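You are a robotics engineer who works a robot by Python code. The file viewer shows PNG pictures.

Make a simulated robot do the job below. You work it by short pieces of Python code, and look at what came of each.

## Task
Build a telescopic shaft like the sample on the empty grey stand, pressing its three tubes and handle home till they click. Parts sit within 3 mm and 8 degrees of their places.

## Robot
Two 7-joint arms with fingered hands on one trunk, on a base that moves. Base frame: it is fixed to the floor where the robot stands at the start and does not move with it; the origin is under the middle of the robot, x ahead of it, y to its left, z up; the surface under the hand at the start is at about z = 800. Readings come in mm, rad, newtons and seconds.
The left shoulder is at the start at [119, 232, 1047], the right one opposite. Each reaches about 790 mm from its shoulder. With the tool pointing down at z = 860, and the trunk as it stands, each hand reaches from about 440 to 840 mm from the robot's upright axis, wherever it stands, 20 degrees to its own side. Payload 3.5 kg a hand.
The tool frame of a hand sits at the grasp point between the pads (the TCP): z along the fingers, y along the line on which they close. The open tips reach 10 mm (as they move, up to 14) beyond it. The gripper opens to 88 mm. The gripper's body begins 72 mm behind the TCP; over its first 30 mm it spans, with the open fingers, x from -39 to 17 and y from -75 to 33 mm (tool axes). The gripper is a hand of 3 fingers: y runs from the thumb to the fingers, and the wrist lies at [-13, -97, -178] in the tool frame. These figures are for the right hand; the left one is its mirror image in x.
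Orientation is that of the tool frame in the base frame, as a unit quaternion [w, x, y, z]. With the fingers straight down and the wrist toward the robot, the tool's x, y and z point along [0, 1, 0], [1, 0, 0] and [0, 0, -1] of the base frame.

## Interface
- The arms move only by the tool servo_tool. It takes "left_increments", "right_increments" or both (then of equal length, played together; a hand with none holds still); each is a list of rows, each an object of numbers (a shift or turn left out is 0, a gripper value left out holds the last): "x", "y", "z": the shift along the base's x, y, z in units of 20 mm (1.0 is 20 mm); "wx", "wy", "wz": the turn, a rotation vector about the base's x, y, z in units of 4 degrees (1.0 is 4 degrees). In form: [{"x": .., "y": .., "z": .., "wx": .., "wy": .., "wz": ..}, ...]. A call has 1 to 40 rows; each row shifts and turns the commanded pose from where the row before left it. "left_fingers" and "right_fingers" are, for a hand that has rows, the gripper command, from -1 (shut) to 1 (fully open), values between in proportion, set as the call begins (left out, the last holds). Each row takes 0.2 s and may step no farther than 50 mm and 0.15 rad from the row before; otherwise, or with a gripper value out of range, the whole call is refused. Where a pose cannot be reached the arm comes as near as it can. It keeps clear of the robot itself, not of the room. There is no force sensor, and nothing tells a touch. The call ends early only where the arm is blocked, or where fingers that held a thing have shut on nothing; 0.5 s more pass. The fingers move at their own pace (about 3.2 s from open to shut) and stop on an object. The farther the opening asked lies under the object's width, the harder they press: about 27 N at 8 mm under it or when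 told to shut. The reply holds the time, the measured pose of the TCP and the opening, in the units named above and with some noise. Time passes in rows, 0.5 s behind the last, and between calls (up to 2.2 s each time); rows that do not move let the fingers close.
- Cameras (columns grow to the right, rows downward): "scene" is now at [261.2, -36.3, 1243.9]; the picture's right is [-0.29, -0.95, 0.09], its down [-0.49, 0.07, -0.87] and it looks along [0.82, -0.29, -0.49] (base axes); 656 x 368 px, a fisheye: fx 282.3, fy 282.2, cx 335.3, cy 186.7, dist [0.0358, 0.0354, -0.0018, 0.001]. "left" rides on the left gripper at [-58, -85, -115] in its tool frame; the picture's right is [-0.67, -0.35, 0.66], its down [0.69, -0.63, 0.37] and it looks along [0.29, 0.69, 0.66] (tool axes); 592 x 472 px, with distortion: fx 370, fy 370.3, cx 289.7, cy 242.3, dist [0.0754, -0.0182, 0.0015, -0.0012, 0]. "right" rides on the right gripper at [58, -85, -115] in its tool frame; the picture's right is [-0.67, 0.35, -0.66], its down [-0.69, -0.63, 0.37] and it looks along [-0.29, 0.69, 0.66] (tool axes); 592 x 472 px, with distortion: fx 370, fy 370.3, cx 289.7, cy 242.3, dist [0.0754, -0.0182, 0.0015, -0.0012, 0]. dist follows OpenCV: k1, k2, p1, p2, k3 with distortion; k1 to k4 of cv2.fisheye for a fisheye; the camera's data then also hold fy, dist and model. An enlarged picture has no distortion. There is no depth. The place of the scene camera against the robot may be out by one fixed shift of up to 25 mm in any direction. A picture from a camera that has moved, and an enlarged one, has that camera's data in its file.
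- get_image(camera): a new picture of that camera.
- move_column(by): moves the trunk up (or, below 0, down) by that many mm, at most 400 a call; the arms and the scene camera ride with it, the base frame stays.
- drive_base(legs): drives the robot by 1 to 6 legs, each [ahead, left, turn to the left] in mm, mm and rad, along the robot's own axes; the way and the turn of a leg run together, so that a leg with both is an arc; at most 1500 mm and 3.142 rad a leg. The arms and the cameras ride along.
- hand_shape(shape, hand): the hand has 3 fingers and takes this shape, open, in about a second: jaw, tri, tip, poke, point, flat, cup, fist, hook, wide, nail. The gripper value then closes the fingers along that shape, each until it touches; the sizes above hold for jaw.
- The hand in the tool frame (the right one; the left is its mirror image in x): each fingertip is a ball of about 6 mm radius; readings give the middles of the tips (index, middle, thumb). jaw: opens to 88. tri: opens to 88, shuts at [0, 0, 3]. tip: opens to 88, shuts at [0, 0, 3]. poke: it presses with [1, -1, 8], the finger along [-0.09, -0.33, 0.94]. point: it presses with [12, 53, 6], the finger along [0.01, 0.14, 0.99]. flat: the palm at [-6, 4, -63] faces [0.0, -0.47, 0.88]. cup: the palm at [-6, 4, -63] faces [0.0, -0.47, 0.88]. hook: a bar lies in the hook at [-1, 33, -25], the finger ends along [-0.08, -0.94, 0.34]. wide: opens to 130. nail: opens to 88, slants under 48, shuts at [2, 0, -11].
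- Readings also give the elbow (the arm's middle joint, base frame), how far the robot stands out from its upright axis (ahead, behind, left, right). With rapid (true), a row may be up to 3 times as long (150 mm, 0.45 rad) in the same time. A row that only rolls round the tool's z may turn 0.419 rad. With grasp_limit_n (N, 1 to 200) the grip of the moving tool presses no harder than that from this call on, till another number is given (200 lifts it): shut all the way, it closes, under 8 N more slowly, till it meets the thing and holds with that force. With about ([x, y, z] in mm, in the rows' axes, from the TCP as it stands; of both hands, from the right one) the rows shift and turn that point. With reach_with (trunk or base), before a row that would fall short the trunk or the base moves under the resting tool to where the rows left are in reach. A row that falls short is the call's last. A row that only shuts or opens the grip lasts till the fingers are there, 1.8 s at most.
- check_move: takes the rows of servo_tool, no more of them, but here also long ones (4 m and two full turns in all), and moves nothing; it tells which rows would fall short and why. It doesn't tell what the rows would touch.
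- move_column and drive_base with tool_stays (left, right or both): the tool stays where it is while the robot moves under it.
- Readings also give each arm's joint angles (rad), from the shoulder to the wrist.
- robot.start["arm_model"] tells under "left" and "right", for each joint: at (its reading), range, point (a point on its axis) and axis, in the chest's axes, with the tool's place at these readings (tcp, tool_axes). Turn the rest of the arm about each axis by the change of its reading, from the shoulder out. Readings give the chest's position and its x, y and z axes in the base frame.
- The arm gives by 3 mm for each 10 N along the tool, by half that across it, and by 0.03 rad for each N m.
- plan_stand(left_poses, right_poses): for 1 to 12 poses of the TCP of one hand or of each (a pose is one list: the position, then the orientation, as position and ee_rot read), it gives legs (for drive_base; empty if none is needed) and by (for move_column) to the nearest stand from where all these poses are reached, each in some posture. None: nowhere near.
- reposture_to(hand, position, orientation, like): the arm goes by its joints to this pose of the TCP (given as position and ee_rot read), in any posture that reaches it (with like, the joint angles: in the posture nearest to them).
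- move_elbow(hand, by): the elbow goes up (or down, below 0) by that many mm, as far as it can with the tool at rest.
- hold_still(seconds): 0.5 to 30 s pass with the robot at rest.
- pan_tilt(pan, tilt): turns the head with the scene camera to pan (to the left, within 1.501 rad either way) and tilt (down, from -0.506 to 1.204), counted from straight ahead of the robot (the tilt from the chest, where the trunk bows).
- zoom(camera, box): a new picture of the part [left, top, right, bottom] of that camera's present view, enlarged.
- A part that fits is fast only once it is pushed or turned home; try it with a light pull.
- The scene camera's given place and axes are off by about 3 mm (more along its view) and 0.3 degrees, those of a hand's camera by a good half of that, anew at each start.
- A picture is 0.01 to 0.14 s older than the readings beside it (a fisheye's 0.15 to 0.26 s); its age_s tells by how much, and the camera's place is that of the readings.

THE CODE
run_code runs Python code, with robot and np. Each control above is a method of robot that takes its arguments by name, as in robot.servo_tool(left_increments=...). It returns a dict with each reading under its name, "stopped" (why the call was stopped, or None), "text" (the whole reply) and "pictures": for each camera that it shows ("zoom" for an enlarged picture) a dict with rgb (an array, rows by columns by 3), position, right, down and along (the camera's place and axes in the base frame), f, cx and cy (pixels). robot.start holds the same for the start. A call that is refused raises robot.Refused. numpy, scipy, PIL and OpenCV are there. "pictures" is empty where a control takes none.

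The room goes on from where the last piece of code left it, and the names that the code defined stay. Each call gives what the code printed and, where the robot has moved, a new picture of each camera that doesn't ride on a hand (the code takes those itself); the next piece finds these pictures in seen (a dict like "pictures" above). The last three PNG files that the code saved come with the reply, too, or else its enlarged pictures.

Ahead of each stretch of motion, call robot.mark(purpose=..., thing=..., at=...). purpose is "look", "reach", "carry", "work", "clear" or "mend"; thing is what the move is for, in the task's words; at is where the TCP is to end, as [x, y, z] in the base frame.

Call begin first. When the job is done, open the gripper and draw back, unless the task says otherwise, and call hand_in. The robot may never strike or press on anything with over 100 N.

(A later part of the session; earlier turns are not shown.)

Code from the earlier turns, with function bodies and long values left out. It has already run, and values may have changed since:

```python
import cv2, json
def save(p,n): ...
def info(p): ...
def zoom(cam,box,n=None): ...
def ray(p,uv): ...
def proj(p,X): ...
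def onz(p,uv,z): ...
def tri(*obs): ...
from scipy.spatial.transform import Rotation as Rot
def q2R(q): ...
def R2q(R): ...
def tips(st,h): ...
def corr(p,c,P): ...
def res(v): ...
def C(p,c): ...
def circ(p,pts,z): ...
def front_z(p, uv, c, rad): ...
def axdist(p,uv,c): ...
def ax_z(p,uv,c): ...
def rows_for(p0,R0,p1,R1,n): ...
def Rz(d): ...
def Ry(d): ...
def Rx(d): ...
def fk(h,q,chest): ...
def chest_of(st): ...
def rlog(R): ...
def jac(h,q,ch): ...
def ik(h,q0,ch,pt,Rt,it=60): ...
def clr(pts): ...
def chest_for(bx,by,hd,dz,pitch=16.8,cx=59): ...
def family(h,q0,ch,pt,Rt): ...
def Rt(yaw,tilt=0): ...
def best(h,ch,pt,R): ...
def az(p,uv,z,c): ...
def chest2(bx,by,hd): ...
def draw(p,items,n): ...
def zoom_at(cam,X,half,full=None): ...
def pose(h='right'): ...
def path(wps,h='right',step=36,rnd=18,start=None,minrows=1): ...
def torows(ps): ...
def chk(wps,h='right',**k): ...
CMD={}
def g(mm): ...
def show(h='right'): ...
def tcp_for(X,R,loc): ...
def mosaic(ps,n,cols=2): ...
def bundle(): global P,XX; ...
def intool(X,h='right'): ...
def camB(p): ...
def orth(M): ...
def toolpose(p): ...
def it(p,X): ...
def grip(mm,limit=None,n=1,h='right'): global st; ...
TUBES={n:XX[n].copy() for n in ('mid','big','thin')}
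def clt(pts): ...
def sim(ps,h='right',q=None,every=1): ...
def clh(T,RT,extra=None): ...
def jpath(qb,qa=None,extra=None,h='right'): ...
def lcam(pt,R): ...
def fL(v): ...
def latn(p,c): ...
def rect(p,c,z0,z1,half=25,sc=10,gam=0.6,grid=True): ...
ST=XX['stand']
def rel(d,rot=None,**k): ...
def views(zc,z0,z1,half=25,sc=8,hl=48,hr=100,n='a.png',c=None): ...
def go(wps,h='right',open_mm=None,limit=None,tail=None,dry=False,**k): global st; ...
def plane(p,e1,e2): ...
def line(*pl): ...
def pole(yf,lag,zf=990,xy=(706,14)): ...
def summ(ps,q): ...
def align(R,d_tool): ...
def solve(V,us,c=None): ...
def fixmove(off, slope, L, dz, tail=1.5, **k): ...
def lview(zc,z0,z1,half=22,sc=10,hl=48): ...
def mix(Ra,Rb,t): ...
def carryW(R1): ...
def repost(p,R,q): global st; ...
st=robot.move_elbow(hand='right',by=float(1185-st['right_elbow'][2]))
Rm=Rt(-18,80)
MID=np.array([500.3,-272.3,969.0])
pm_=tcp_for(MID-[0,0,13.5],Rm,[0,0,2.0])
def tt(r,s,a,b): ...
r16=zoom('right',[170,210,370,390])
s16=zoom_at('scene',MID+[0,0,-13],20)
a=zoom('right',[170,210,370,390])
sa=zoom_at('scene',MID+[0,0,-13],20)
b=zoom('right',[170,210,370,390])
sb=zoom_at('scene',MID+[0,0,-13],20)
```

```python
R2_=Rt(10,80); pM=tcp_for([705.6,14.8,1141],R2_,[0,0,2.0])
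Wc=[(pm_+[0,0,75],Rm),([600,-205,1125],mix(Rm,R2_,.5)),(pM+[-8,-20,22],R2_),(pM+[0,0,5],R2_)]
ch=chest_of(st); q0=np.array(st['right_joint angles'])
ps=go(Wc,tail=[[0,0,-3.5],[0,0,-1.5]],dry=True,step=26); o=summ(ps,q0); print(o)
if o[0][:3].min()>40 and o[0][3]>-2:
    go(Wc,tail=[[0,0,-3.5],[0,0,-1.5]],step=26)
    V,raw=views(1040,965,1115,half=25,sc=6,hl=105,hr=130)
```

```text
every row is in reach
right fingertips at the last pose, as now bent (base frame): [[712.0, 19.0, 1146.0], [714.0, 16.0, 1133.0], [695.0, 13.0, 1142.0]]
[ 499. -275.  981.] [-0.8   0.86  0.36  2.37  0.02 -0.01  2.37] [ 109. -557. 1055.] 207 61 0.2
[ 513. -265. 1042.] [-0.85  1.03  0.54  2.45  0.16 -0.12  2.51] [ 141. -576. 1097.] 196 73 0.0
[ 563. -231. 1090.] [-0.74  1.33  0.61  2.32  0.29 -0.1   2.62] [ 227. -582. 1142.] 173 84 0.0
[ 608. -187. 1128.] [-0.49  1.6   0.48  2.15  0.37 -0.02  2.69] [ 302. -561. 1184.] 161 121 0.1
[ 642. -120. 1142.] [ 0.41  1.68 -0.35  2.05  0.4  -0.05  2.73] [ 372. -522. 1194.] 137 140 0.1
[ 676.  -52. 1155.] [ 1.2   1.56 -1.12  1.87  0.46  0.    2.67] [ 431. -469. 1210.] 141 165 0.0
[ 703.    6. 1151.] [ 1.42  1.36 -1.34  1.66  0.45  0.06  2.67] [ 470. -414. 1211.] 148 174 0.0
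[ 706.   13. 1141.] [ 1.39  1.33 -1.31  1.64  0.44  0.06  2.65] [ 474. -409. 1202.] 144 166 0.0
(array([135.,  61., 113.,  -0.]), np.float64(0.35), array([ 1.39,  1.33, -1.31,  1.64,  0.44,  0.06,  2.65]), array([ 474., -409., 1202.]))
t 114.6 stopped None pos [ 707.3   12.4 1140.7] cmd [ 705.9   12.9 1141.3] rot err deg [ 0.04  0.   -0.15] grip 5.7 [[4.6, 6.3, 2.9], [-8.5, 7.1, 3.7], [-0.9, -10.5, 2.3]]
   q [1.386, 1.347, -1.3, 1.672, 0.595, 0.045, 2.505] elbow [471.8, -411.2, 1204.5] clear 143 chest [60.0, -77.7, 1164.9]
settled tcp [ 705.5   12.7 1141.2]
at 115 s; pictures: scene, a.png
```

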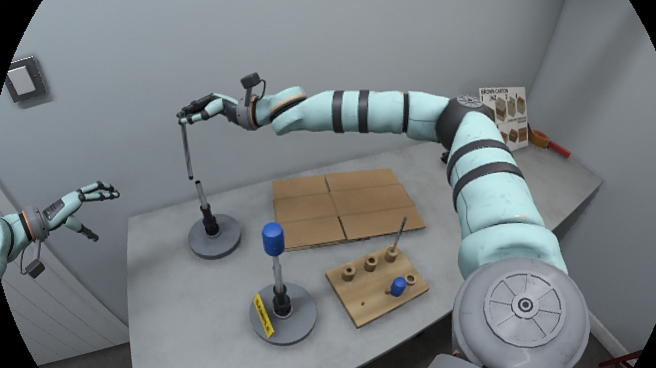

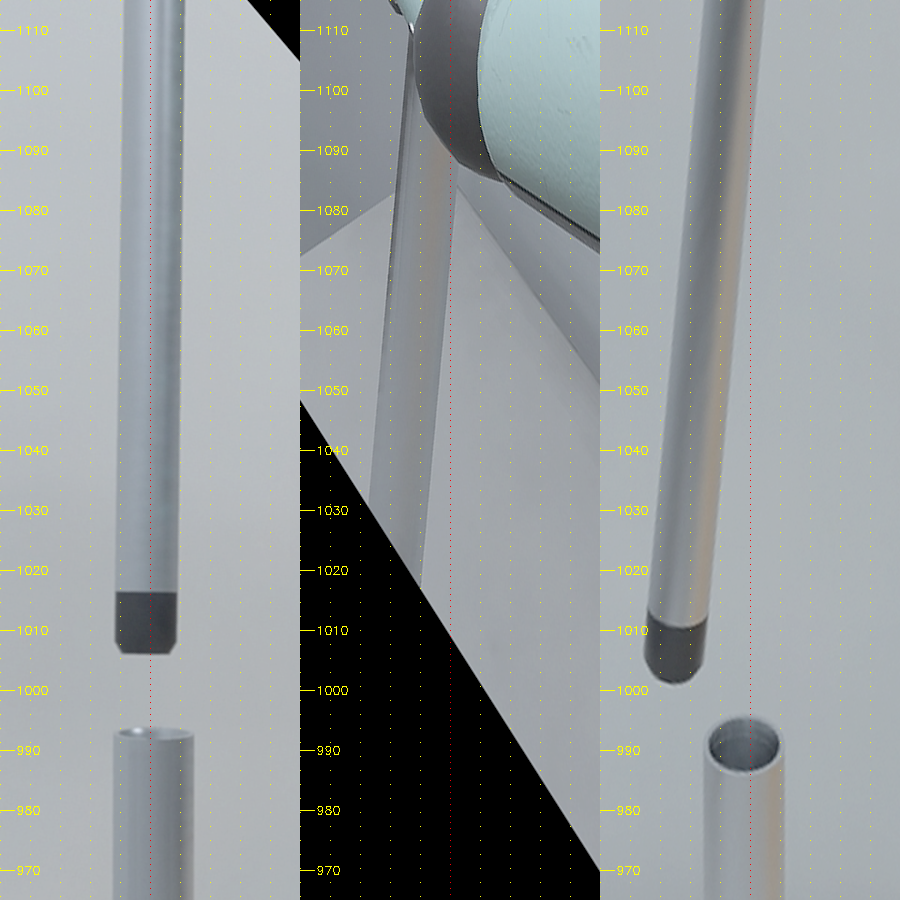

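```python
off=solve(V,[-1.3,None,-11.6]); sl=solve(V,[0.014,None,0.094]); print(off,sl)
fixmove(off,sl,135.5,-8,step=7)
V,raw=views(1040,965,1115,half=20,sc=6,hl=105,hr=130,n='b.png')
V1,raw1=views(998,980,1020,half=12,sc=18,hl=48,hr=60)
sim(path([(CMD['right'][0]-[0,0,122],CMD['right'][1])],start=CMD['right']),every=100)
```

```text
[-6.43  10.542] [ 0.048 -0.086]
shift [-0.118  1.136 -6.5  ] turn deg [-4.938 -2.769  0.   ]
t 116.7 stopped None pos [ 706.9   13.7 1134.2] cmd [ 705.8   14.  1133.3] rot err deg [-0.02  0.37 -0.1 ] grip 4.6 [[4.6, 6.3, 2.9], [-9.0, 8.2, 2.6], [-0.7, -10.4, 2.5]]
   q [1.51, 1.354, -1.449, 1.676, 0.581, 0.024, 2.508] elbow [475.2, -402.5, 1221.5] clear 144 chest [60.1, -77.7, 1164.9]
settled tcp [ 706.    15.5 1135.8]
settled tcp [ 706.    15.5 1135.8]
[ 706.   14. 1123.] [ 1.45  1.33 -1.4   1.66  0.56  0.03  2.49] [ 477. -406. 1209.] 140 166 0.0
[ 706.   14. 1011.] [ 1.02  1.15 -1.08  1.55  0.43  0.05  2.32] [ 475. -401. 1110.] 119 68 0.2
at 117 s; pictures: scene, b.png, a.png
```

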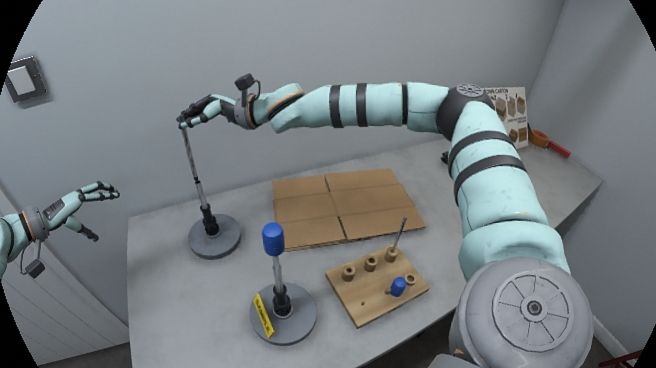

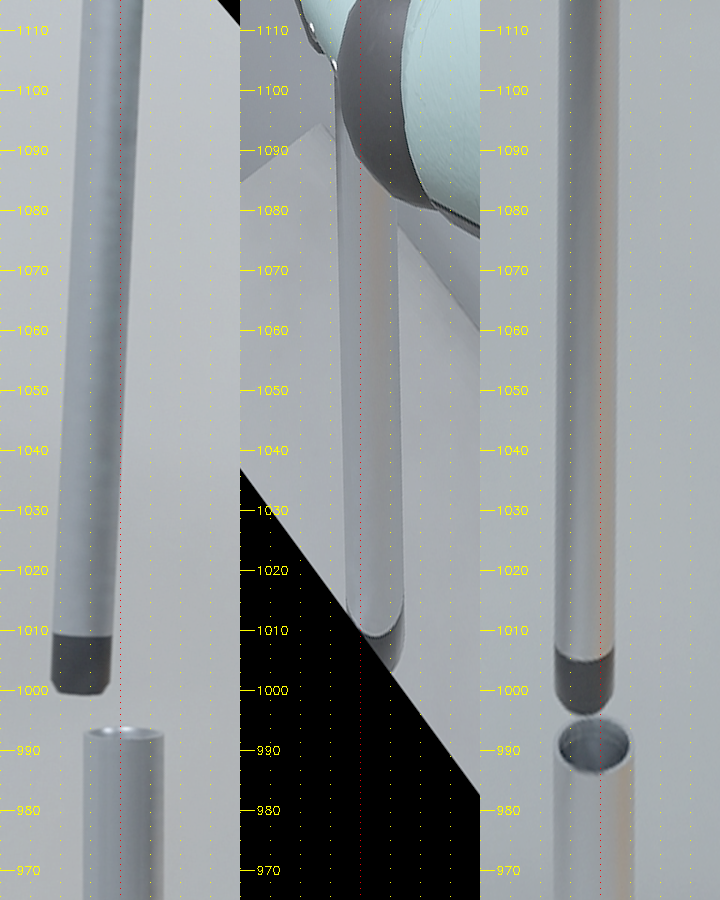

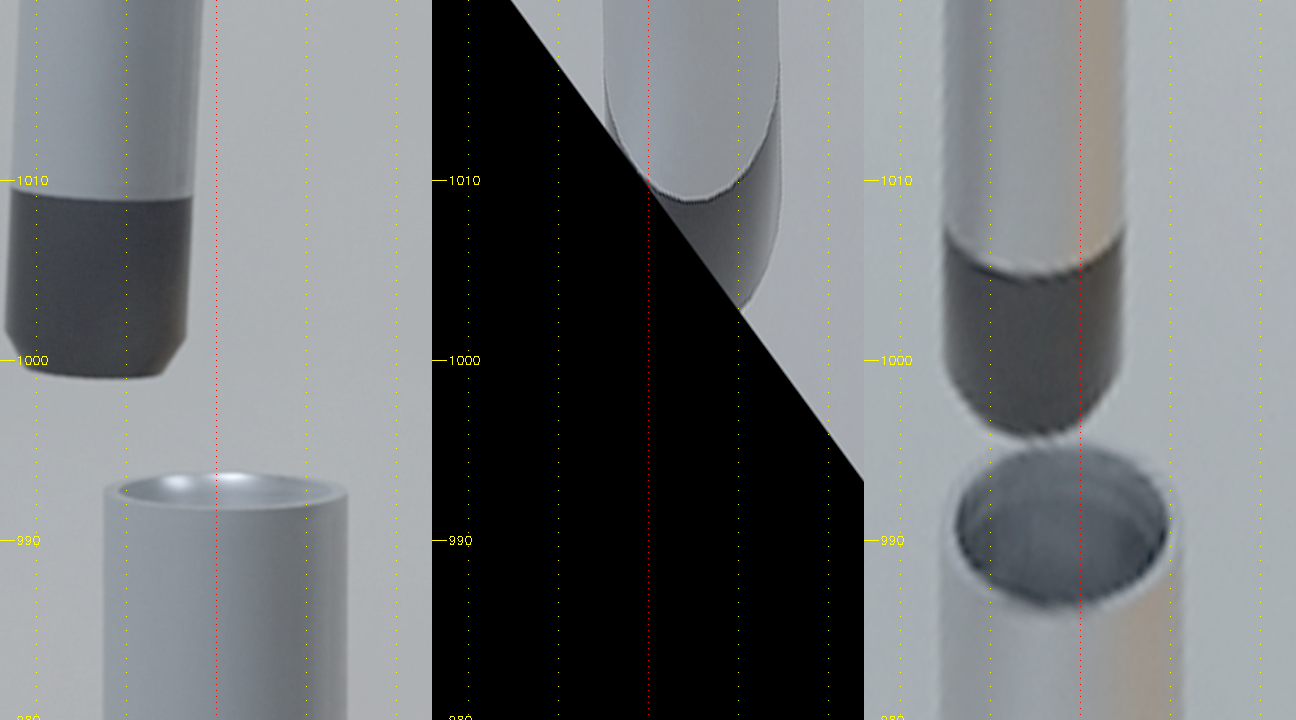

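```python
def two(zc,hl=48):
    X=[ST[0],ST[1],zc]; return [C(zoom_at('left',X,hl),'l'),C(zoom_at('scene',X,16),'s')]
def gray(im): return cv2.cvtColor(im,cv2.COLOR_RGB2GRAY).astype(np.float32)
def mk_target(Vv,zt,us):
    return dict(zt=zt,us=us,T=[gray(rect(p,ST,zt-12,zt-5,10,10,grid=False)) for p in Vv])
def plug_off(Vv,tg):
    zt=tg['zt']; out=[]; gap=None
    for k,p in enumerate(Vv):
        G_=gray(rect(p,ST,zt-12,zt-5,15,10,grid=False)); m=cv2.matchTemplate(G_,tg['T'][k],cv2.TM_CCOEFF_NORMED)[0]
        ut=tg['us'][k]+(m.argmax()-50)/10
        G_=gray(rect(p,ST,zt-2,zt+26,18,10,grid=False)); M=((G_<105)&(G_>20)).astype(np.uint8); M=cv2.morphologyEx(M,cv2.MORPH_OPEN,np.ones((25,25),np.uint8))
        n,lab,stt,cen=cv2.connectedComponentsWithStats(M); j=1+stt[1:,4].argmax()
        ys,xs=np.nonzero(lab==j); sel=(ys>ys.min()+25)&(ys<ys.min()+65)
        out.append(round(xs[sel].mean()/10-18-ut,2))
        if k==0: gap=round(26-ys.max()/10,1)
    return out,gap
TG=mk_target([V1[0],V1[2]],992,[0.55,-1.0]); print(plug_off([V1[0],V1[2]],TG))
off=solve(V,[-7.2,None,-1.7]); sl=solve(V,[0.048,None,0.007]); print(off,sl)
fixmove(off,sl,135.5,-3.5,tail=1,step=7)
Vv=two(1000); print(plug_off(Vv,TG))
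V,raw=views(1040,965,1115,half=20,sc=6,hl=105,hr=130,n='b.png')
```

```text
([np.float64(-7.11), np.float64(-1.68)], np.float64(7.1))
[6.711 3.077] [-0.048 -0.017]
shift [-0.252 -0.817 -2.5  ] turn deg [-0.956  2.731  0.   ]
t 118.0 stopped None pos [ 706.5   13.9 1130.8] cmd [ 705.6   13.2 1129.8] rot err deg [-0.02 -0.04  0.08] grip 4.2 [[4.6, 6.3, 2.9], [-9.0, 8.2, 2.6], [0.5, -10.3, 3.1]]
   q [1.609, 1.36, -1.58, 1.669, 0.6, 0.054, 2.545] elbow [471.7, -400.4, 1234.9] clear 147 chest [60.0, -77.5, 1164.9]
([np.float64(-0.7), np.float64(-1.71)], np.float64(3.2))
settled tcp [ 707.3   12.8 1131. ]
at 118 s; pictures: scene, b.png
```

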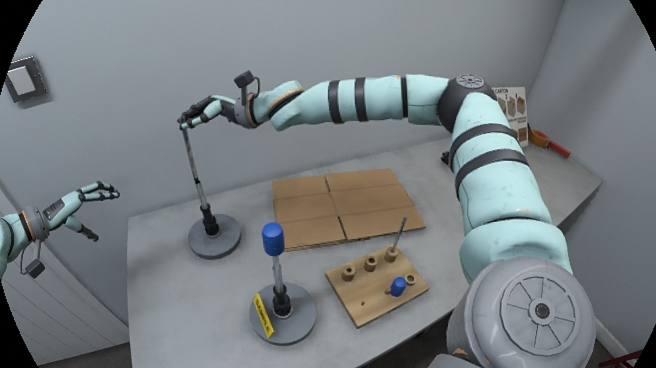

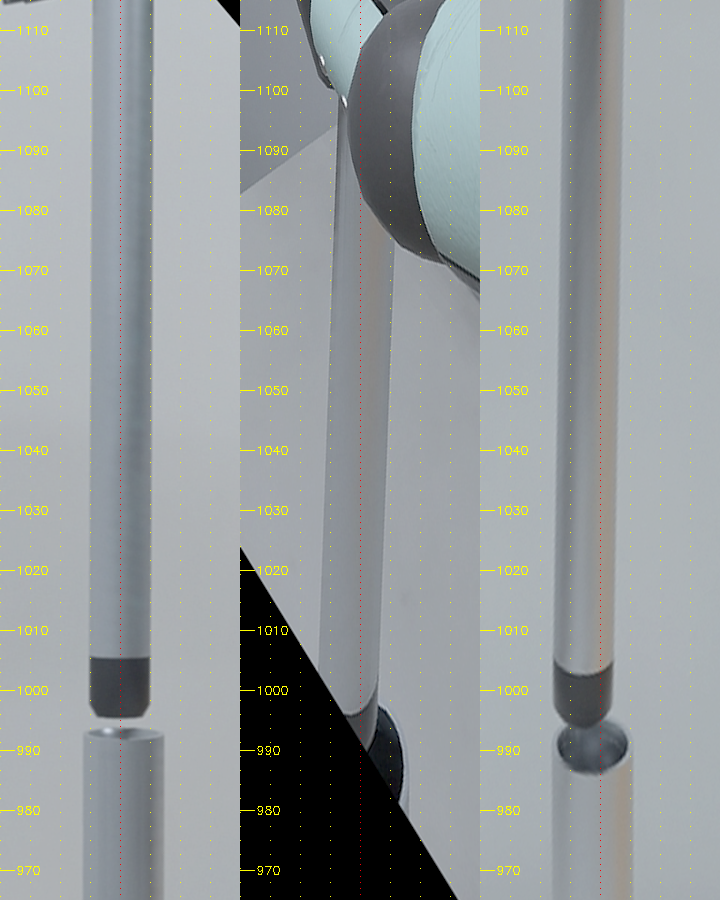

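```python
us,gap=plug_off(two(1000),TG); off=solve(Vv,us); print(us,gap,off)
fixmove(off,-off*0.7/135.5,135.5,-1.2,tail=0.4,step=7)
us,gap=plug_off(two(1000),TG); off=solve(Vv,us); print(us,gap,off)
if np.linalg.norm(off)<1.3:
    p_,R_=CMD['right']
    go([(p_+[-off[0]*.7,-off[1]*.7,-1.5],R_)],tail=[[0,0,-2.5],[0,0,-3],[0,0,-4]])
V,raw=views(1040,965,1115,half=20,sc=6,hl=105,hr=130,n='b.png')
```

```text
[np.float64(-0.62), np.float64(-1.71)] 3.3 [-0.48   1.648]
shift [ 0.144 -0.494 -0.8  ] turn deg [-0.488 -0.142  0.   ]
t 118.5 stopped None pos [ 706.1   12.9 1130.3] cmd [ 705.7   12.7 1128.6] rot err deg [-0.22  0.02 -0.02] grip 4.2 [[4.6, 6.3, 2.9], [-9.0, 8.2, 2.6], [0.5, -10.3, 3.1]]
   q [1.623, 1.361, -1.599, 1.672, 0.599, 0.052, 2.546] elbow [473.5, -401.9, 1239.0] clear 147 chest [60.0, -77.7, 1165.0]
[np.float64(1.3), np.float64(-3.23)] 2.2 [-3.605  2.574]
settled tcp [ 706.5   12.5 1130.4]
at 119 s; pictures: scene, b.png
```

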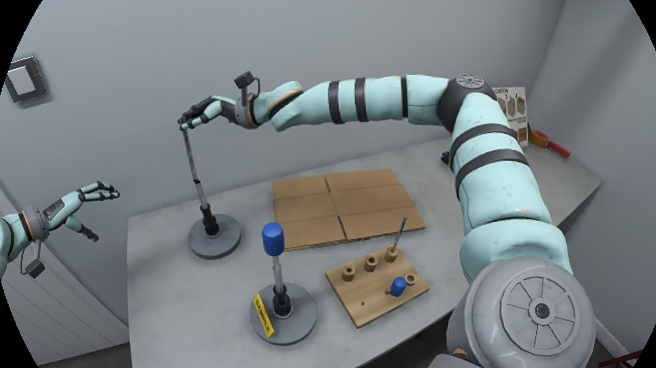

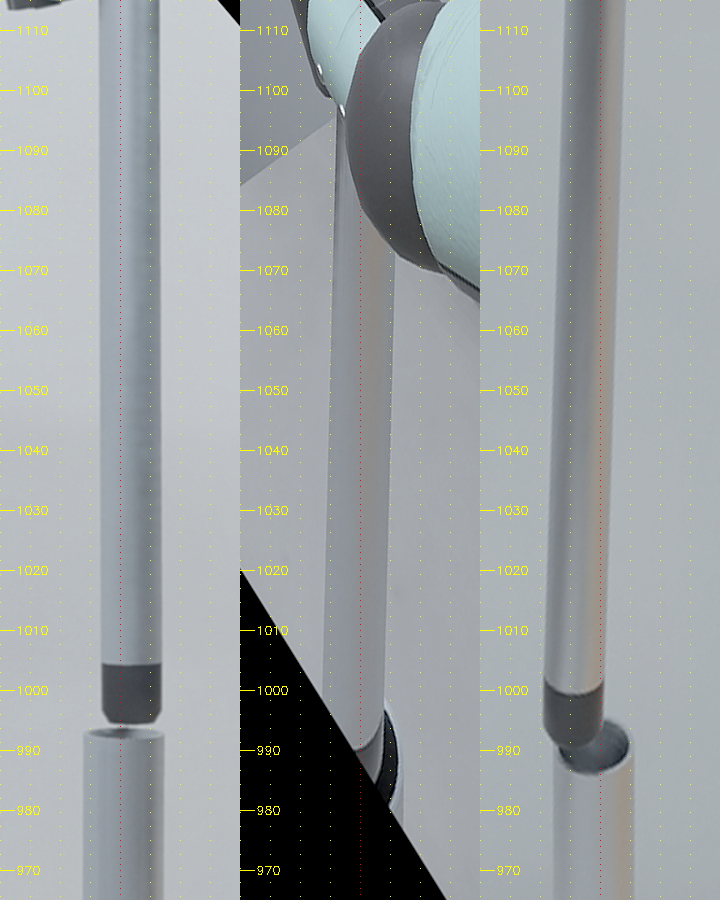

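```python
us,gap=plug_off(two(1000),TG); print(us,gap,solve(Vv,us))
for i in range(3):
    st=robot.hold_still(seconds=0.5); us,gap=plug_off(two(1000),TG); print(st['time_s'],us,gap,solve(Vv,us),st['right_grip_width'],st['right_fingertips'])
a=zoom('right',[170,210,370,390]); sa=zoom_at('scene',pose()[0],20); mosaic([a,sa],'a.png')
```

```text
[np.float64(1.3), np.float64(-3.24)] 2.2 [-3.611  2.583]
119.0 [np.float64(0.85), np.float64(-1.54)] 2.3 [-1.97   1.177] 4.2 [[4.6, 6.3, 2.9], [-9.0, 8.2, 2.6], [0.5, -10.3, 3.1]]
119.5 [np.float64(0.9), np.float64(-1.54)] 2.5 [-2.025  1.166] 4.2 [[4.6, 6.3, 2.9], [-9.0, 8.2, 2.6], [0.5, -10.3, 3.1]]
120.0 [np.float64(0.93), np.float64(-1.58)] 2.4 [-2.084  1.195] 4.2 [[4.6, 6.3, 2.9], [-9.0, 8.2, 2.6], [0.5, -10.3, 3.1]]
at 120 s; pictures: scene, a.png
```

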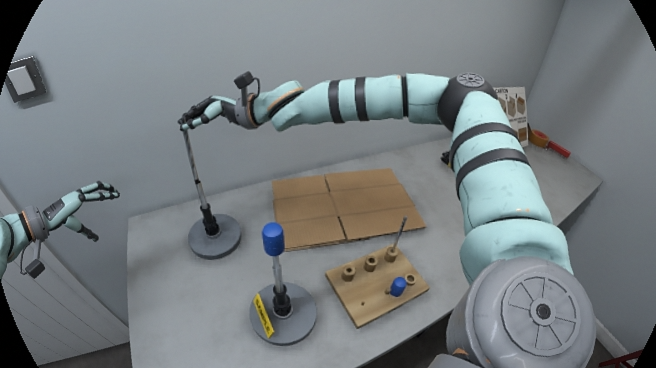

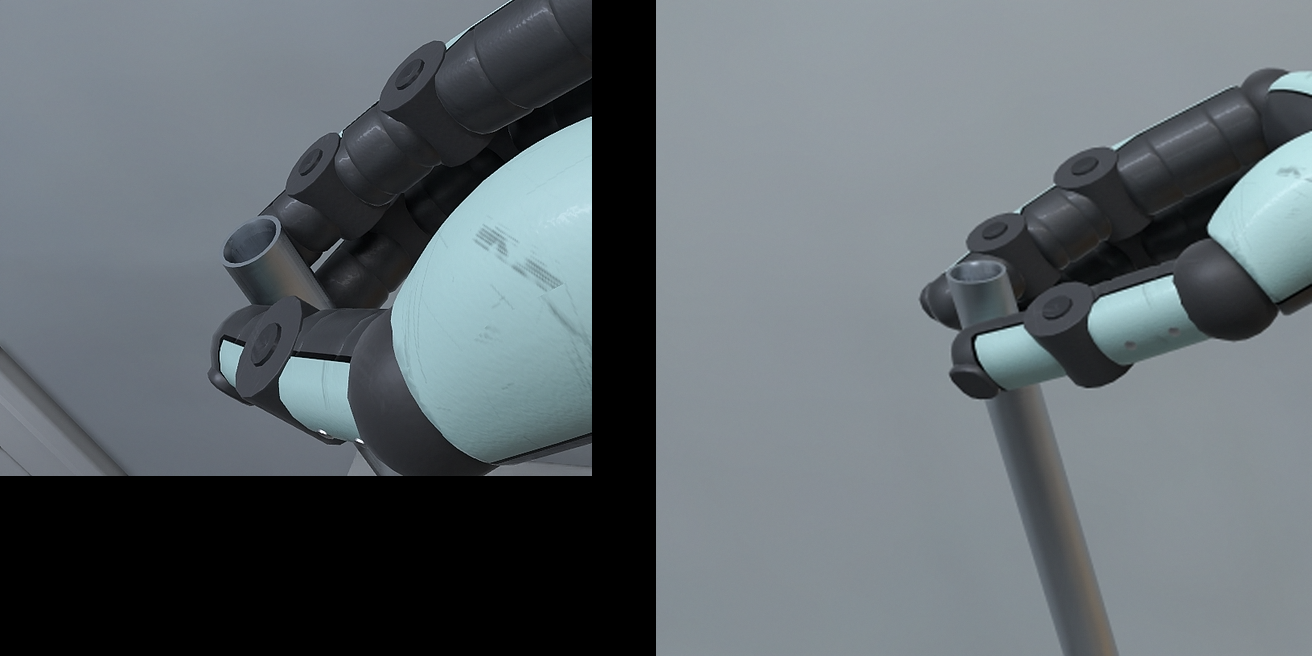

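```python
def nudge(d):
    p_,R_=CMD['right']; go([(p_+np.array(d,float),R_)],minrows=2,tail=[[0,0,0],[0,0,0]])
nudge([2.1,-1.2,-0.8])
us,gap=plug_off(two(1000),TG); off=solve(Vv,us); print(us,gap,off)
if np.linalg.norm(off)<1.4:
    p_,R_=CMD['right']
    go([(p_+[-off[0]*.7,-off[1]*.7,-1.2],R_)],tail=[[0,0,-2],[0,0,-3],[0,0,-4]])
V,raw=views(1040,965,1115,half=20,sc=6,hl=105,hr=130,n='b.png')
```

```text
t 120.9 stopped None pos [ 708.5   11.1 1128.2] cmd [ 707.8   11.5 1127.8] rot err deg [-0.1  -0.08 -0.01] grip 4.2 [[4.6, 6.3, 2.9], [-9.0, 8.2, 2.6], [0.5, -10.3, 3.1]]
   q [1.625, 1.36, -1.604, 1.662, 0.595, 0.063, 2.543] elbow [473.5, -401.9, 1239.0] clear 149 chest [60.0, -77.7, 1164.9]
[np.float64(-0.1), np.float64(-0.02)] -0.2 [0.096 0.04 ]
t 122.1 stopped None pos [ 708.5   11.4 1118. ] cmd [ 707.7   11.5 1117.6] rot err deg [-0.22  0.02 -0.02] grip 4.2 [[4.6, 6.3, 2.9], [-9.0, 8.2, 2.6], [0.5, -10.3, 3.1]]
   q [1.566, 1.351, -1.553, 1.662, 0.593, 0.054, 2.52] elbow [475.9, -401.7, 1229.3] clear 144 chest [60.1, -77.7, 1164.9]
settled tcp [ 709.2   11.7 1116.7]
at 122 s; pictures: scene, b.png
```

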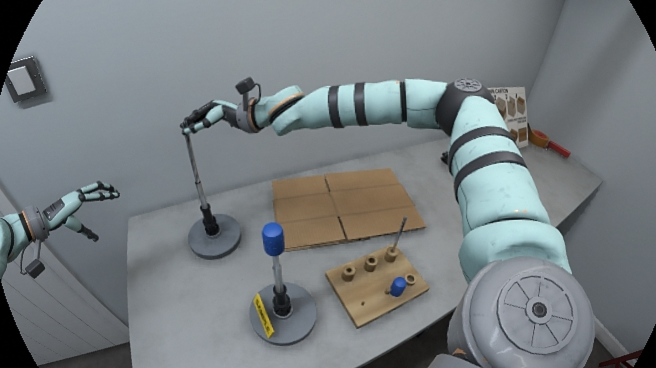

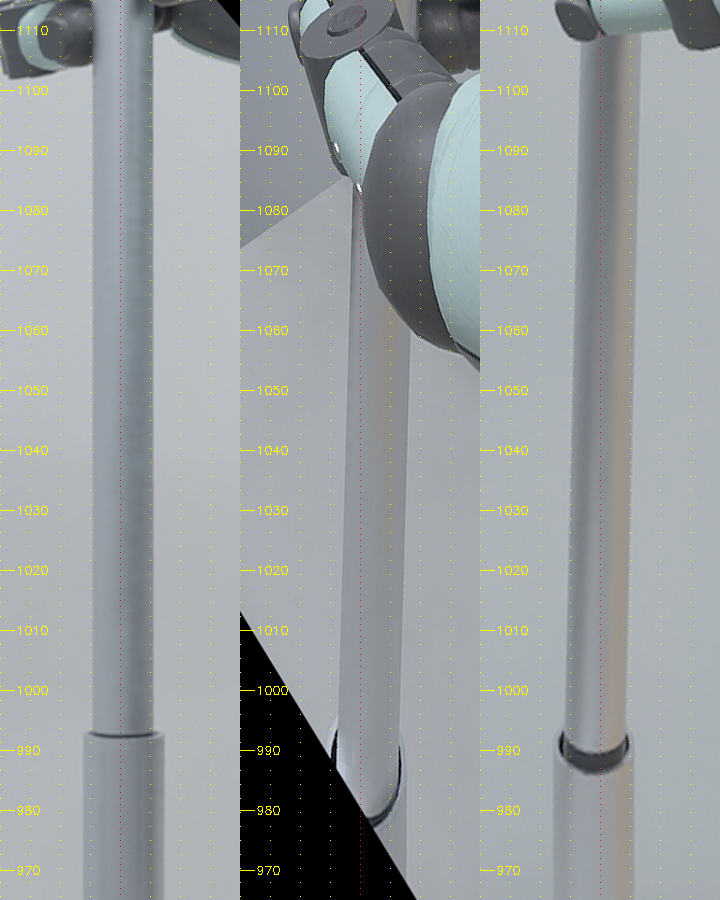

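```python
o=solve(V,[0,None,2.9]); p_,R_=CMD['right']; sl=o/130
Rn=Rot.from_rotvec([sl[1],-sl[0],0]).as_matrix()@R_
go([(p_+[-o[0],-o[1],-22],Rn),(p_+[-o[0],-o[1],-99],Rn)],step=11,rnd=5)
V,raw=views(1010,975,1050,half=22,sc=10,hl=65,hr=130)
```

```text
t 124.7 stopped None pos [ 706.3   14.9 1020.1] cmd [ 705.8   14.  1018.6] rot err deg [-0.07  0.01  0.11] grip 4.7 [[4.6, 6.3, 2.9], [-9.0, 8.2, 2.6], [0.0, -9.8, 1.5]]
   q [1.141, 1.21, -1.21, 1.592, 0.513, 0.023, 2.339] elbow [479.3, -398.6, 1142.2] clear 118 chest [60.1, -77.7, 1164.9]
settled tcp [ 706.6   14.9 1019.7]
at 125 s; pictures: scene, a.png
```

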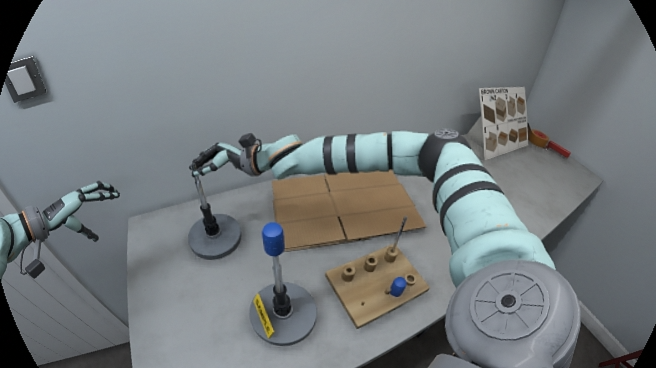

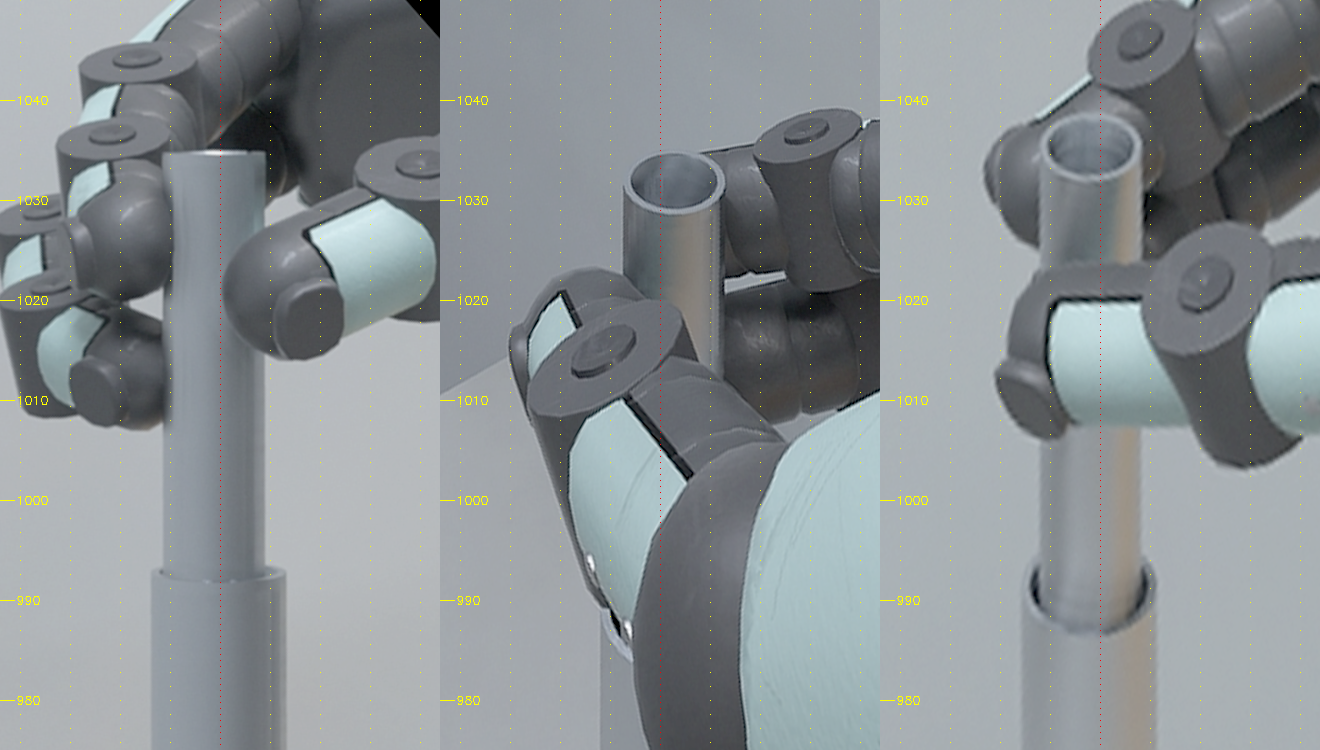

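```python
robot.mark(purpose='work',thing='middle tube: press home and light pull',at=[706,14,1007])
def pair(): return np.vstack([lview(1010,984,1040),lview(830,812,845)])
A=pair()
rel([0,0,-11.5],step=3,limit=8)
B=pair()
rel([0,0,8.5],step=3)
D=pair()
mosaic([A,B,D],'a.png',3)
```

```text
t 126.2 stopped None pos [ 707.5   14.3 1009.8] cmd [ 705.8   14.  1007.1] rot err deg [ 0.02 -0.28  0.09] grip 5.9 [[4.6, 6.3, 2.9], [-9.0, 8.2, 2.6], [2.7, -10.0, 2.0]]
   q [1.105, 1.19, -1.183, 1.574, 0.501, 0.033, 2.316] elbow [478.2, -397.7, 1129.5] clear 118 chest [59.4, -77.5, 1165.9]
t 127.2 stopped None pos [ 706.1   13.8 1015.9] cmd [ 705.8   14.  1015.6] rot err deg [-0.07  0.01  0.11] grip 4.6 [[4.6, 6.3, 2.9], [-9.0, 8.2, 2.6], [0.5, -10.2, 1.1]]
   q [1.126, 1.204, -1.197, 1.59, 0.513, 0.023, 2.327] elbow [478.2, -400.4, 1133.4] clear 118 chest [61.1, -76.8, 1166.0]
at 127 s; pictures: scene, a.png
```

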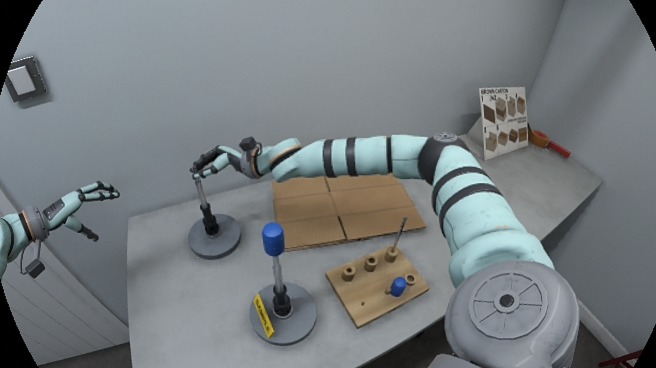

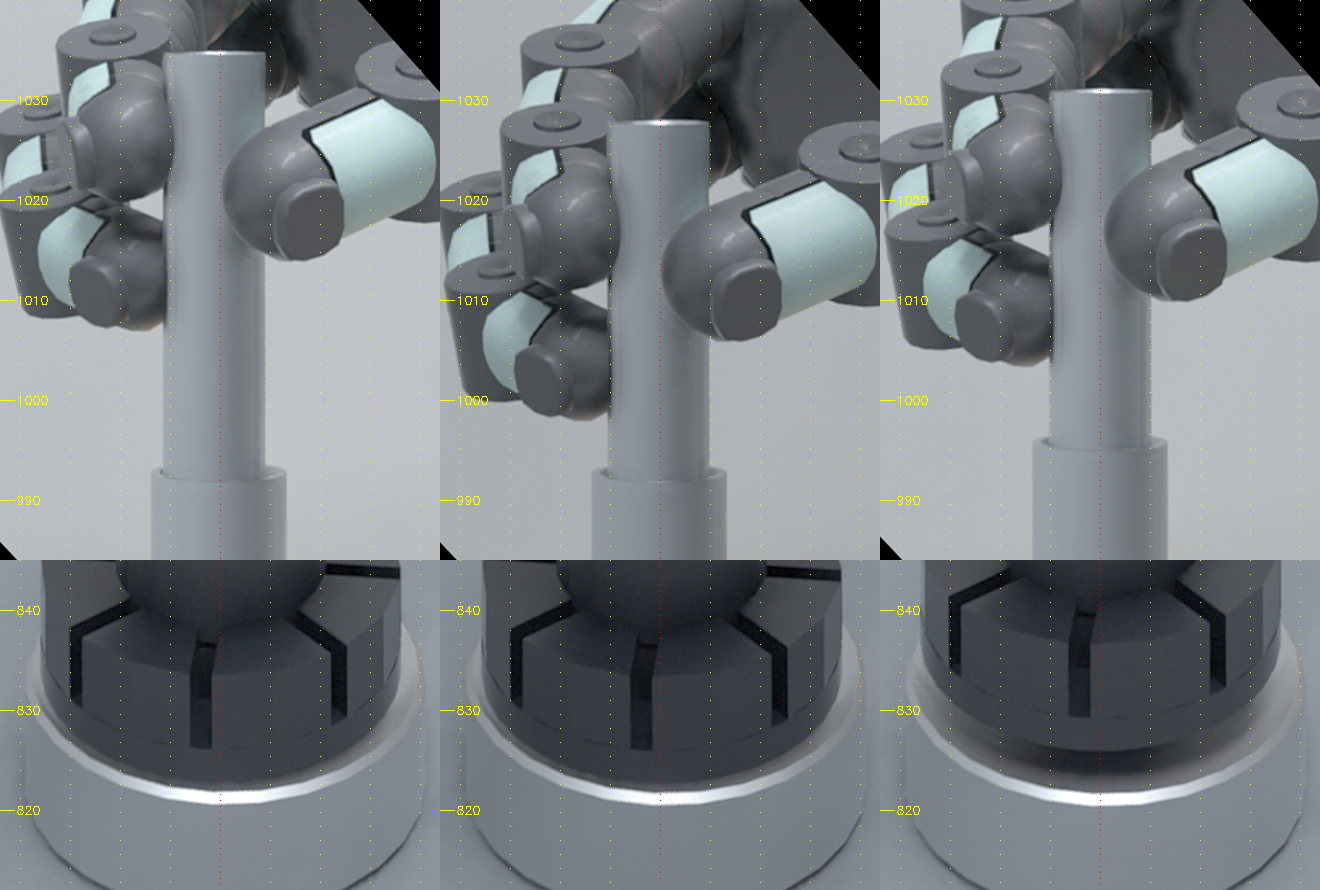

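```python
rel([0,0,-4.5],step=2.5)
robot.mark(purpose='clear',thing='middle tube',at=[706,14,1075])
grip(32,limit=8)
p_,R_=CMD['right']; TUBES.pop('mid',None)
Rn=Rt(-12,83); TH=np.array([515.0,-390.8,968.5]); pt_=tcp_for(TH-[0,0,14.5],Rn,[0,1.0,2.4])
Wt=[(p_+[0,-3,60],R_),([640,-190,1065],mix(R_,Rn,.5)),(pt_+[0,0,75],Rn),(pt_+[0,0,6],Rn)]
ch=chest_of(st); q0=np.array(st['right_joint angles'])
ps=go(Wt,tail=[[0,0,-4],[0,0,-2],[0,0,0]],dry=True,step=32,rnd=14); o=summ(ps,q0); print(o)
if o[0][:3].min()>40 and o[0][3]>-2:
    robot.mark(purpose='reach',thing='thin tube',at=pt_.tolist())
    go(Wt,tail=[[0,0,-4],[0,0,-2],[0,0,0]],step=32,rnd=14,open_mm=28,limit=5)
    r17=zoom('right',[170,210,370,390]); s17=zoom_at('scene',TH+[0,0,-13],20); mosaic([r17,s17],'a.png')
    print(toolpose(r17)[0],it(r17,TH),proj(C(r17,'r'),TH),proj(C(s17,'s'),TH))
    Vv=two(1030); mosaic([rect(p,ST,1005,1045,15,16) for p in Vv],'b.png')
```

```text
t 127.9 stopped None pos [ 706.3   13.8 1012.6] cmd [ 705.8   14.  1011.1] rot err deg [-0.11 -0.08 -0.06] grip 4.6 [[4.6, 6.3, 2.9], [-9.0, 8.2, 2.6], [0.5, -10.2, 1.1]]
   q [1.114, 1.201, -1.189, 1.587, 0.51, 0.024, 2.32] elbow [480.5, -403.3, 1135.3] clear 119 chest [61.0, -76.9, 1166.0]
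t 129.3 stopped None pos [ 706.2   13.9 1012.6] cmd [ 705.8   14.  1011.1] rot err deg [-0.   -0.05  0.05] grip 31.2 [[4.8, 21.4, 2.8], [-8.7, 22.0, 2.6], [-0.7, -23.1, 3.5]]
   q [1.114, 1.201, -1.189, 1.587, 0.51, 0.024, 2.32] elbow [480.5, -403.3, 1135.3] clear 119 chest [60.9, -76.9, 1166.0]
every row is in reach
right fingertips at the last pose, as now bent (base frame): [[536.0, -394.0, 960.0], [536.0, -396.0, 946.0], [492.0, -385.0, 955.0]]
[ 706.   13. 1022.] [ 1.14  1.21 -1.22  1.58  0.52  0.03  2.33] [ 480. -400. 1140.] 120 98 0.2
[ 696.  -20. 1070.] [ 1.18  1.38 -1.21  1.74  0.57 -0.01  2.39] [ 463. -434. 1175.] 126 128 0.0
[ 667. -107. 1068.] [ 0.58  1.54 -0.65  1.92  0.53 -0.    2.38] [ 400. -504. 1158.] 133 94 0.2
[ 637. -193. 1064.] [-0.2   1.55  0.06  2.01  0.51  0.11  2.32] [ 325. -551. 1154.] 171 65 0.0
[ 590. -270. 1051.] [-0.75  1.4   0.5   2.08  0.42  0.26  2.25] [ 242. -579. 1154.] 221 35 0.0
[ 542. -347. 1037.] [-1.05  1.21  0.64  2.07  0.3   0.5   2.2 ] [ 165. -585. 1163.] 273 64 0.0
[ 514. -393.  992.] [-1.05  1.1   0.52  1.96  0.19  0.69  2.1 ] [ 135. -581. 1144.] 273 94 0.0
[ 514. -393.  956.] [-0.94  1.08  0.39  1.89  0.15  0.72  2.04] [ 141. -579. 1119.] 272 91 0.1
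[ 514. -393.  954.] [-0.94  1.08  0.38  1.88  0.15  0.72  2.04] [ 141. -579. 1118.] 272 92 0.0
(array([120.,  35., 125.,  -0.]), np.float64(0.27), array([-0.94,  1.08,  0.38,  1.88,  0.15,  0.72,  2.04]), array([ 141., -579., 1118.]))
at 129 s; pictures: scene
```

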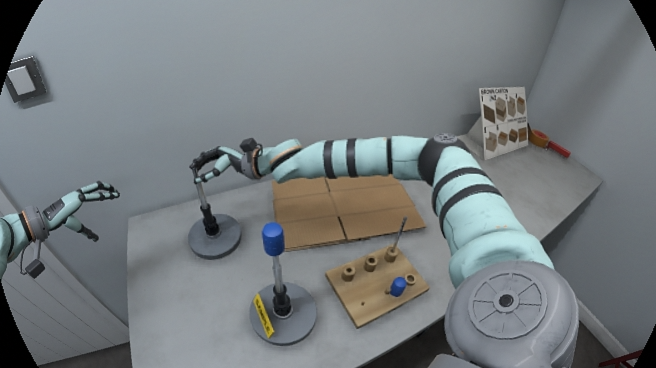

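```python
Rn=Rt(3,83); pt_=tcp_for(TH-[0,0,14.5],Rn,[0,1.0,2.4])
Wt=[(p_+[0,-3,62],R_),([640,-190,1085],mix(R_,Rn,.5)),(pt_+[0,0,92],Rn),(pt_+[0,0,6],Rn)]
R3=Rt(10,80); pT=tcp_for([705.8,14.8,1175],R3,[0,0,2.0])
Wc=[(pt_+[0,0,70],Rn),([620,-230,1130],mix(Rn,R3,.5)),(pT+[-8,-20,22],R3),(pT+[0,0,5],R3)]
ps=path(Wt,start=CMD['right'],step=32,rnd=14); o=summ(ps,q0); print(o)
o2=summ(path(Wc,start=(pt_,Rn),step=26),o[2]); print(o2)
if o[0][:3].min()>40 and o[0][3]>-2 and o2[0][3]>-2:
    robot.mark(purpose='reach',thing='thin tube',at=pt_.tolist())
    go(Wt,tail=[[0,0,-4],[0,0,-2],[0,0,0]],step=32,rnd=14,open_mm=26,limit=5)
    r17=zoom('right',[170,210,370,390]); s17=zoom_at('scene',TH+[0,0,-13],20); mosaic([r17,s17],'a.png')
    print(toolpose(r17)[0],it(r17,TH),proj(C(r17,'r'),TH),proj(C(s17,'s'),TH))
    Vv=two(1030); mosaic([rect(p,ST,1005,1045,15,16) for p in Vv],'b.png')
```

```text
(array([120.,  56., 131.,  -0.]), np.float64(0.18), array([ 0.16,  1.92, -1.38,  1.74,  0.59,  1.63,  1.27]), array([ 335., -536., 1239.]))
(array([163.,  70., 149.,  -0.]), np.float64(0.33), array([ 1.56,  1.38, -1.43,  1.66,  0.19,  0.07,  2.99]), array([ 472., -408., 1233.]))
t 134.1 stopped None pos [ 516.2 -395.1  955.6] cmd [ 514.1 -393.2  954.3] rot err deg [0.23 0.09 0.21] grip 27.9 [[5.5, 19.2, 3.4], [-9.1, 19.0, 2.9], [0.4, -19.2, 1.4]]
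   q [0.251, 1.916, -1.475, 1.733, 0.583, 1.641, 1.269] elbow [332.6, -537.1, 1233.9] clear 253 chest [58.5, -78.2, 1165.9]
[ 514.742 -393.754  955.889] [12.9  0.4  1.4] [218.43  243.019] [338.59 285.43]
at 134 s; pictures: scene, a.png, b.png
```

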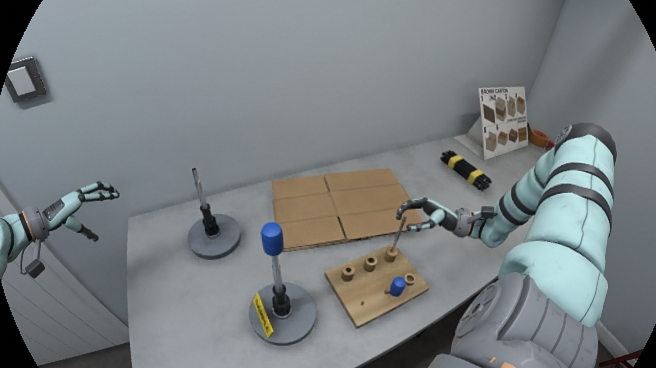

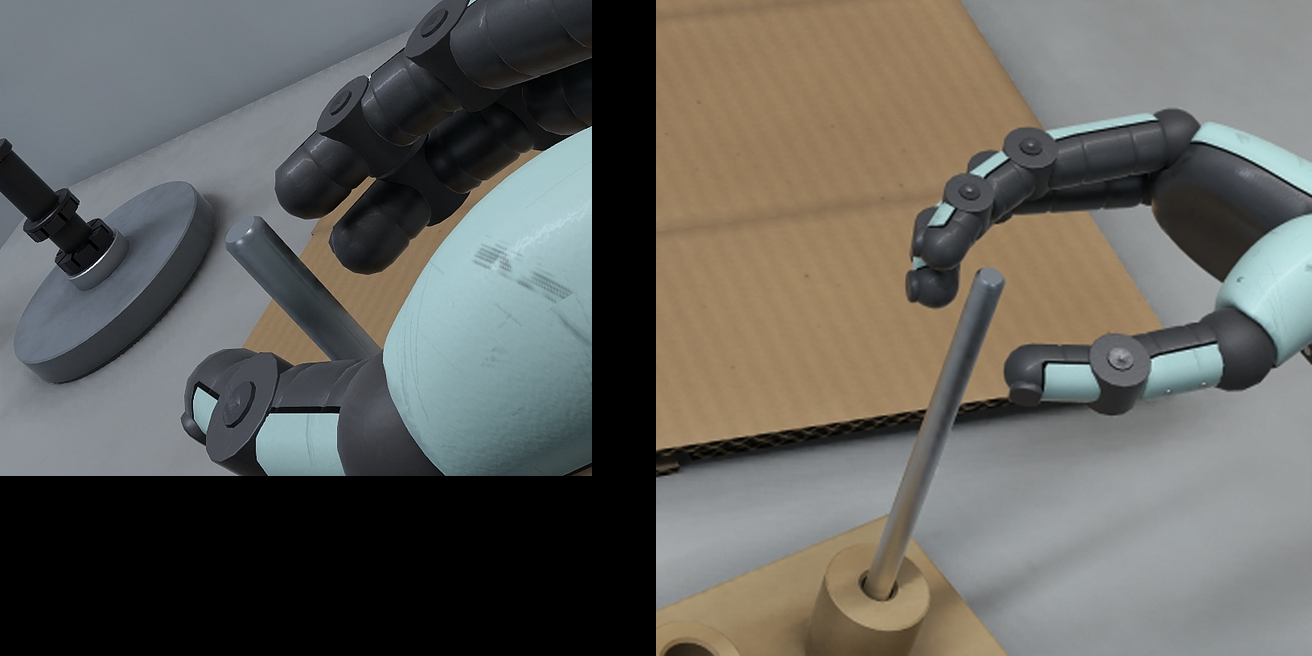

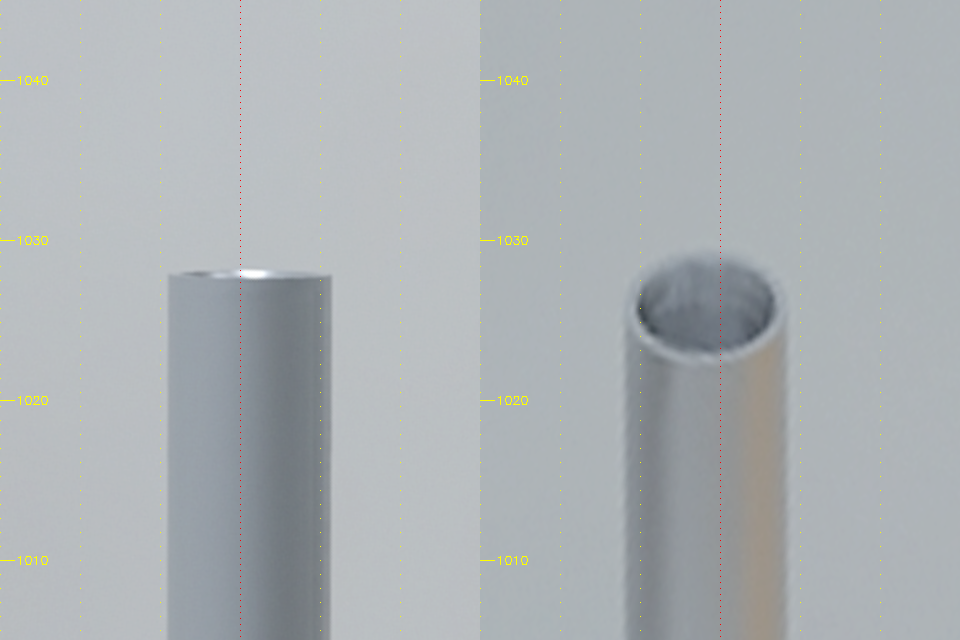

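```python
TG=mk_target(Vv,1028,[0.6,-0.85])
for n,a,b in [('top',(242,231),(335,276)),('index',(306,187),(285,247)),('middle',(361,242),(280,285)),('thumb',(222,388),(371,368))]: print(n,tt(r17,s17,a,b))
print('down in tool',toolpose(r17)[1].T@[0,0,-1],'socket',it(r17,onz(C(s17,'s'),(224,587),848)))
print(toolpose(r17)[1])
```

```text
top (array([11.4,  3.9, -0.2]), 0.3)
index (array([ 4.7, 20.8,  1.7]), 0.5)
middle (array([-8.9, 20.1,  1.4]), 0.5)
thumb (array([  1.4, -16.7,   1.7]), 0.3)
down in tool [-0.993  0.004  0.12 ] socket [-106.9    3.2   14.6]
[[-0.003  0.998 -0.056]
 [ 0.12   0.056  0.991]
 [ 0.993 -0.004 -0.12 ]]
at 134 s; pictures: none, as the robot has not moved
```

```python
rel([1.5,0.2,-0.8],minrows=2,open_mm=16,tail=[[0,0,0]])
r17=zoom('right',[170,210,370,390]); s17=zoom_at('scene',TH+[0,0,-13],20); mosaic([r17,s17],'b.png'); tp=toolpose(r17)[0]; print(tp)
if abs(tp[1]+393.2)<1.3 and abs(tp[0]-516.2)<2:
    grip(0,limit=5,n=3)
    a=zoom('right',[170,210,370,390]); sa=zoom_at('scene',TH+[0,0,-13],20)
    robot.mark(purpose='carry',thing='thin tube into the middle tube',at=[706,13,1048])
    rel([0,0,18],step=7)
    b=zoom('right',[170,210,370,390]); sb=zoom_at('scene',TH+[0,0,-13],20); mosaic([a,sa,b,sb],'a.png')
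```

```text
t 136.0 stopped None pos [ 516.8 -394.   955.6] cmd [ 515.6 -393.   953.5] rot err deg [0.05 0.24 0.03] grip 14.8 [[4.4, 14.5, 4.5], [-8.3, 14.1, 3.5], [-0.1, -14.2, 1.9]]
   q [0.253, 1.913, -1.471, 1.733, 0.586, 1.634, 1.272] elbow [332.6, -537.1, 1233.9] clear 253 chest [58.4, -78.1, 1165.9]
[ 516.186 -393.667  954.371]
t 137.4 stopped None pos [ 516.9 -394.   955.5] cmd [ 515.6 -393.   953.5] rot err deg [0.05 0.24 0.03] grip 1.5 [[4.9, 4.1, 3.2], [-9.5, 6.5, 3.3], [-0.8, -8.1, 1.7]]
   q [0.253, 1.913, -1.471, 1.733, 0.586, 1.634, 1.272] elbow [332.6, -537.1, 1233.9] clear 253 chest [58.5, -78.1, 1165.9]
t 138.8 stopped None pos [ 515.8 -392.5  971.2] cmd [ 515.6 -393.   971.5] rot err deg [0.05 0.24 0.03] grip 0.9 [[4.9, 4.1, 3.2], [-9.5, 6.5, 3.3], [0.0, -7.5, 1.5]]
   q [0.255, 1.965, -1.466, 1.77, 0.588, 1.635, 1.29] elbow [332.5, -532.5, 1251.1] clear 253 chest [58.4, -78.1, 1165.9]
at 139 s; pictures: scene, b.png, a.png
```

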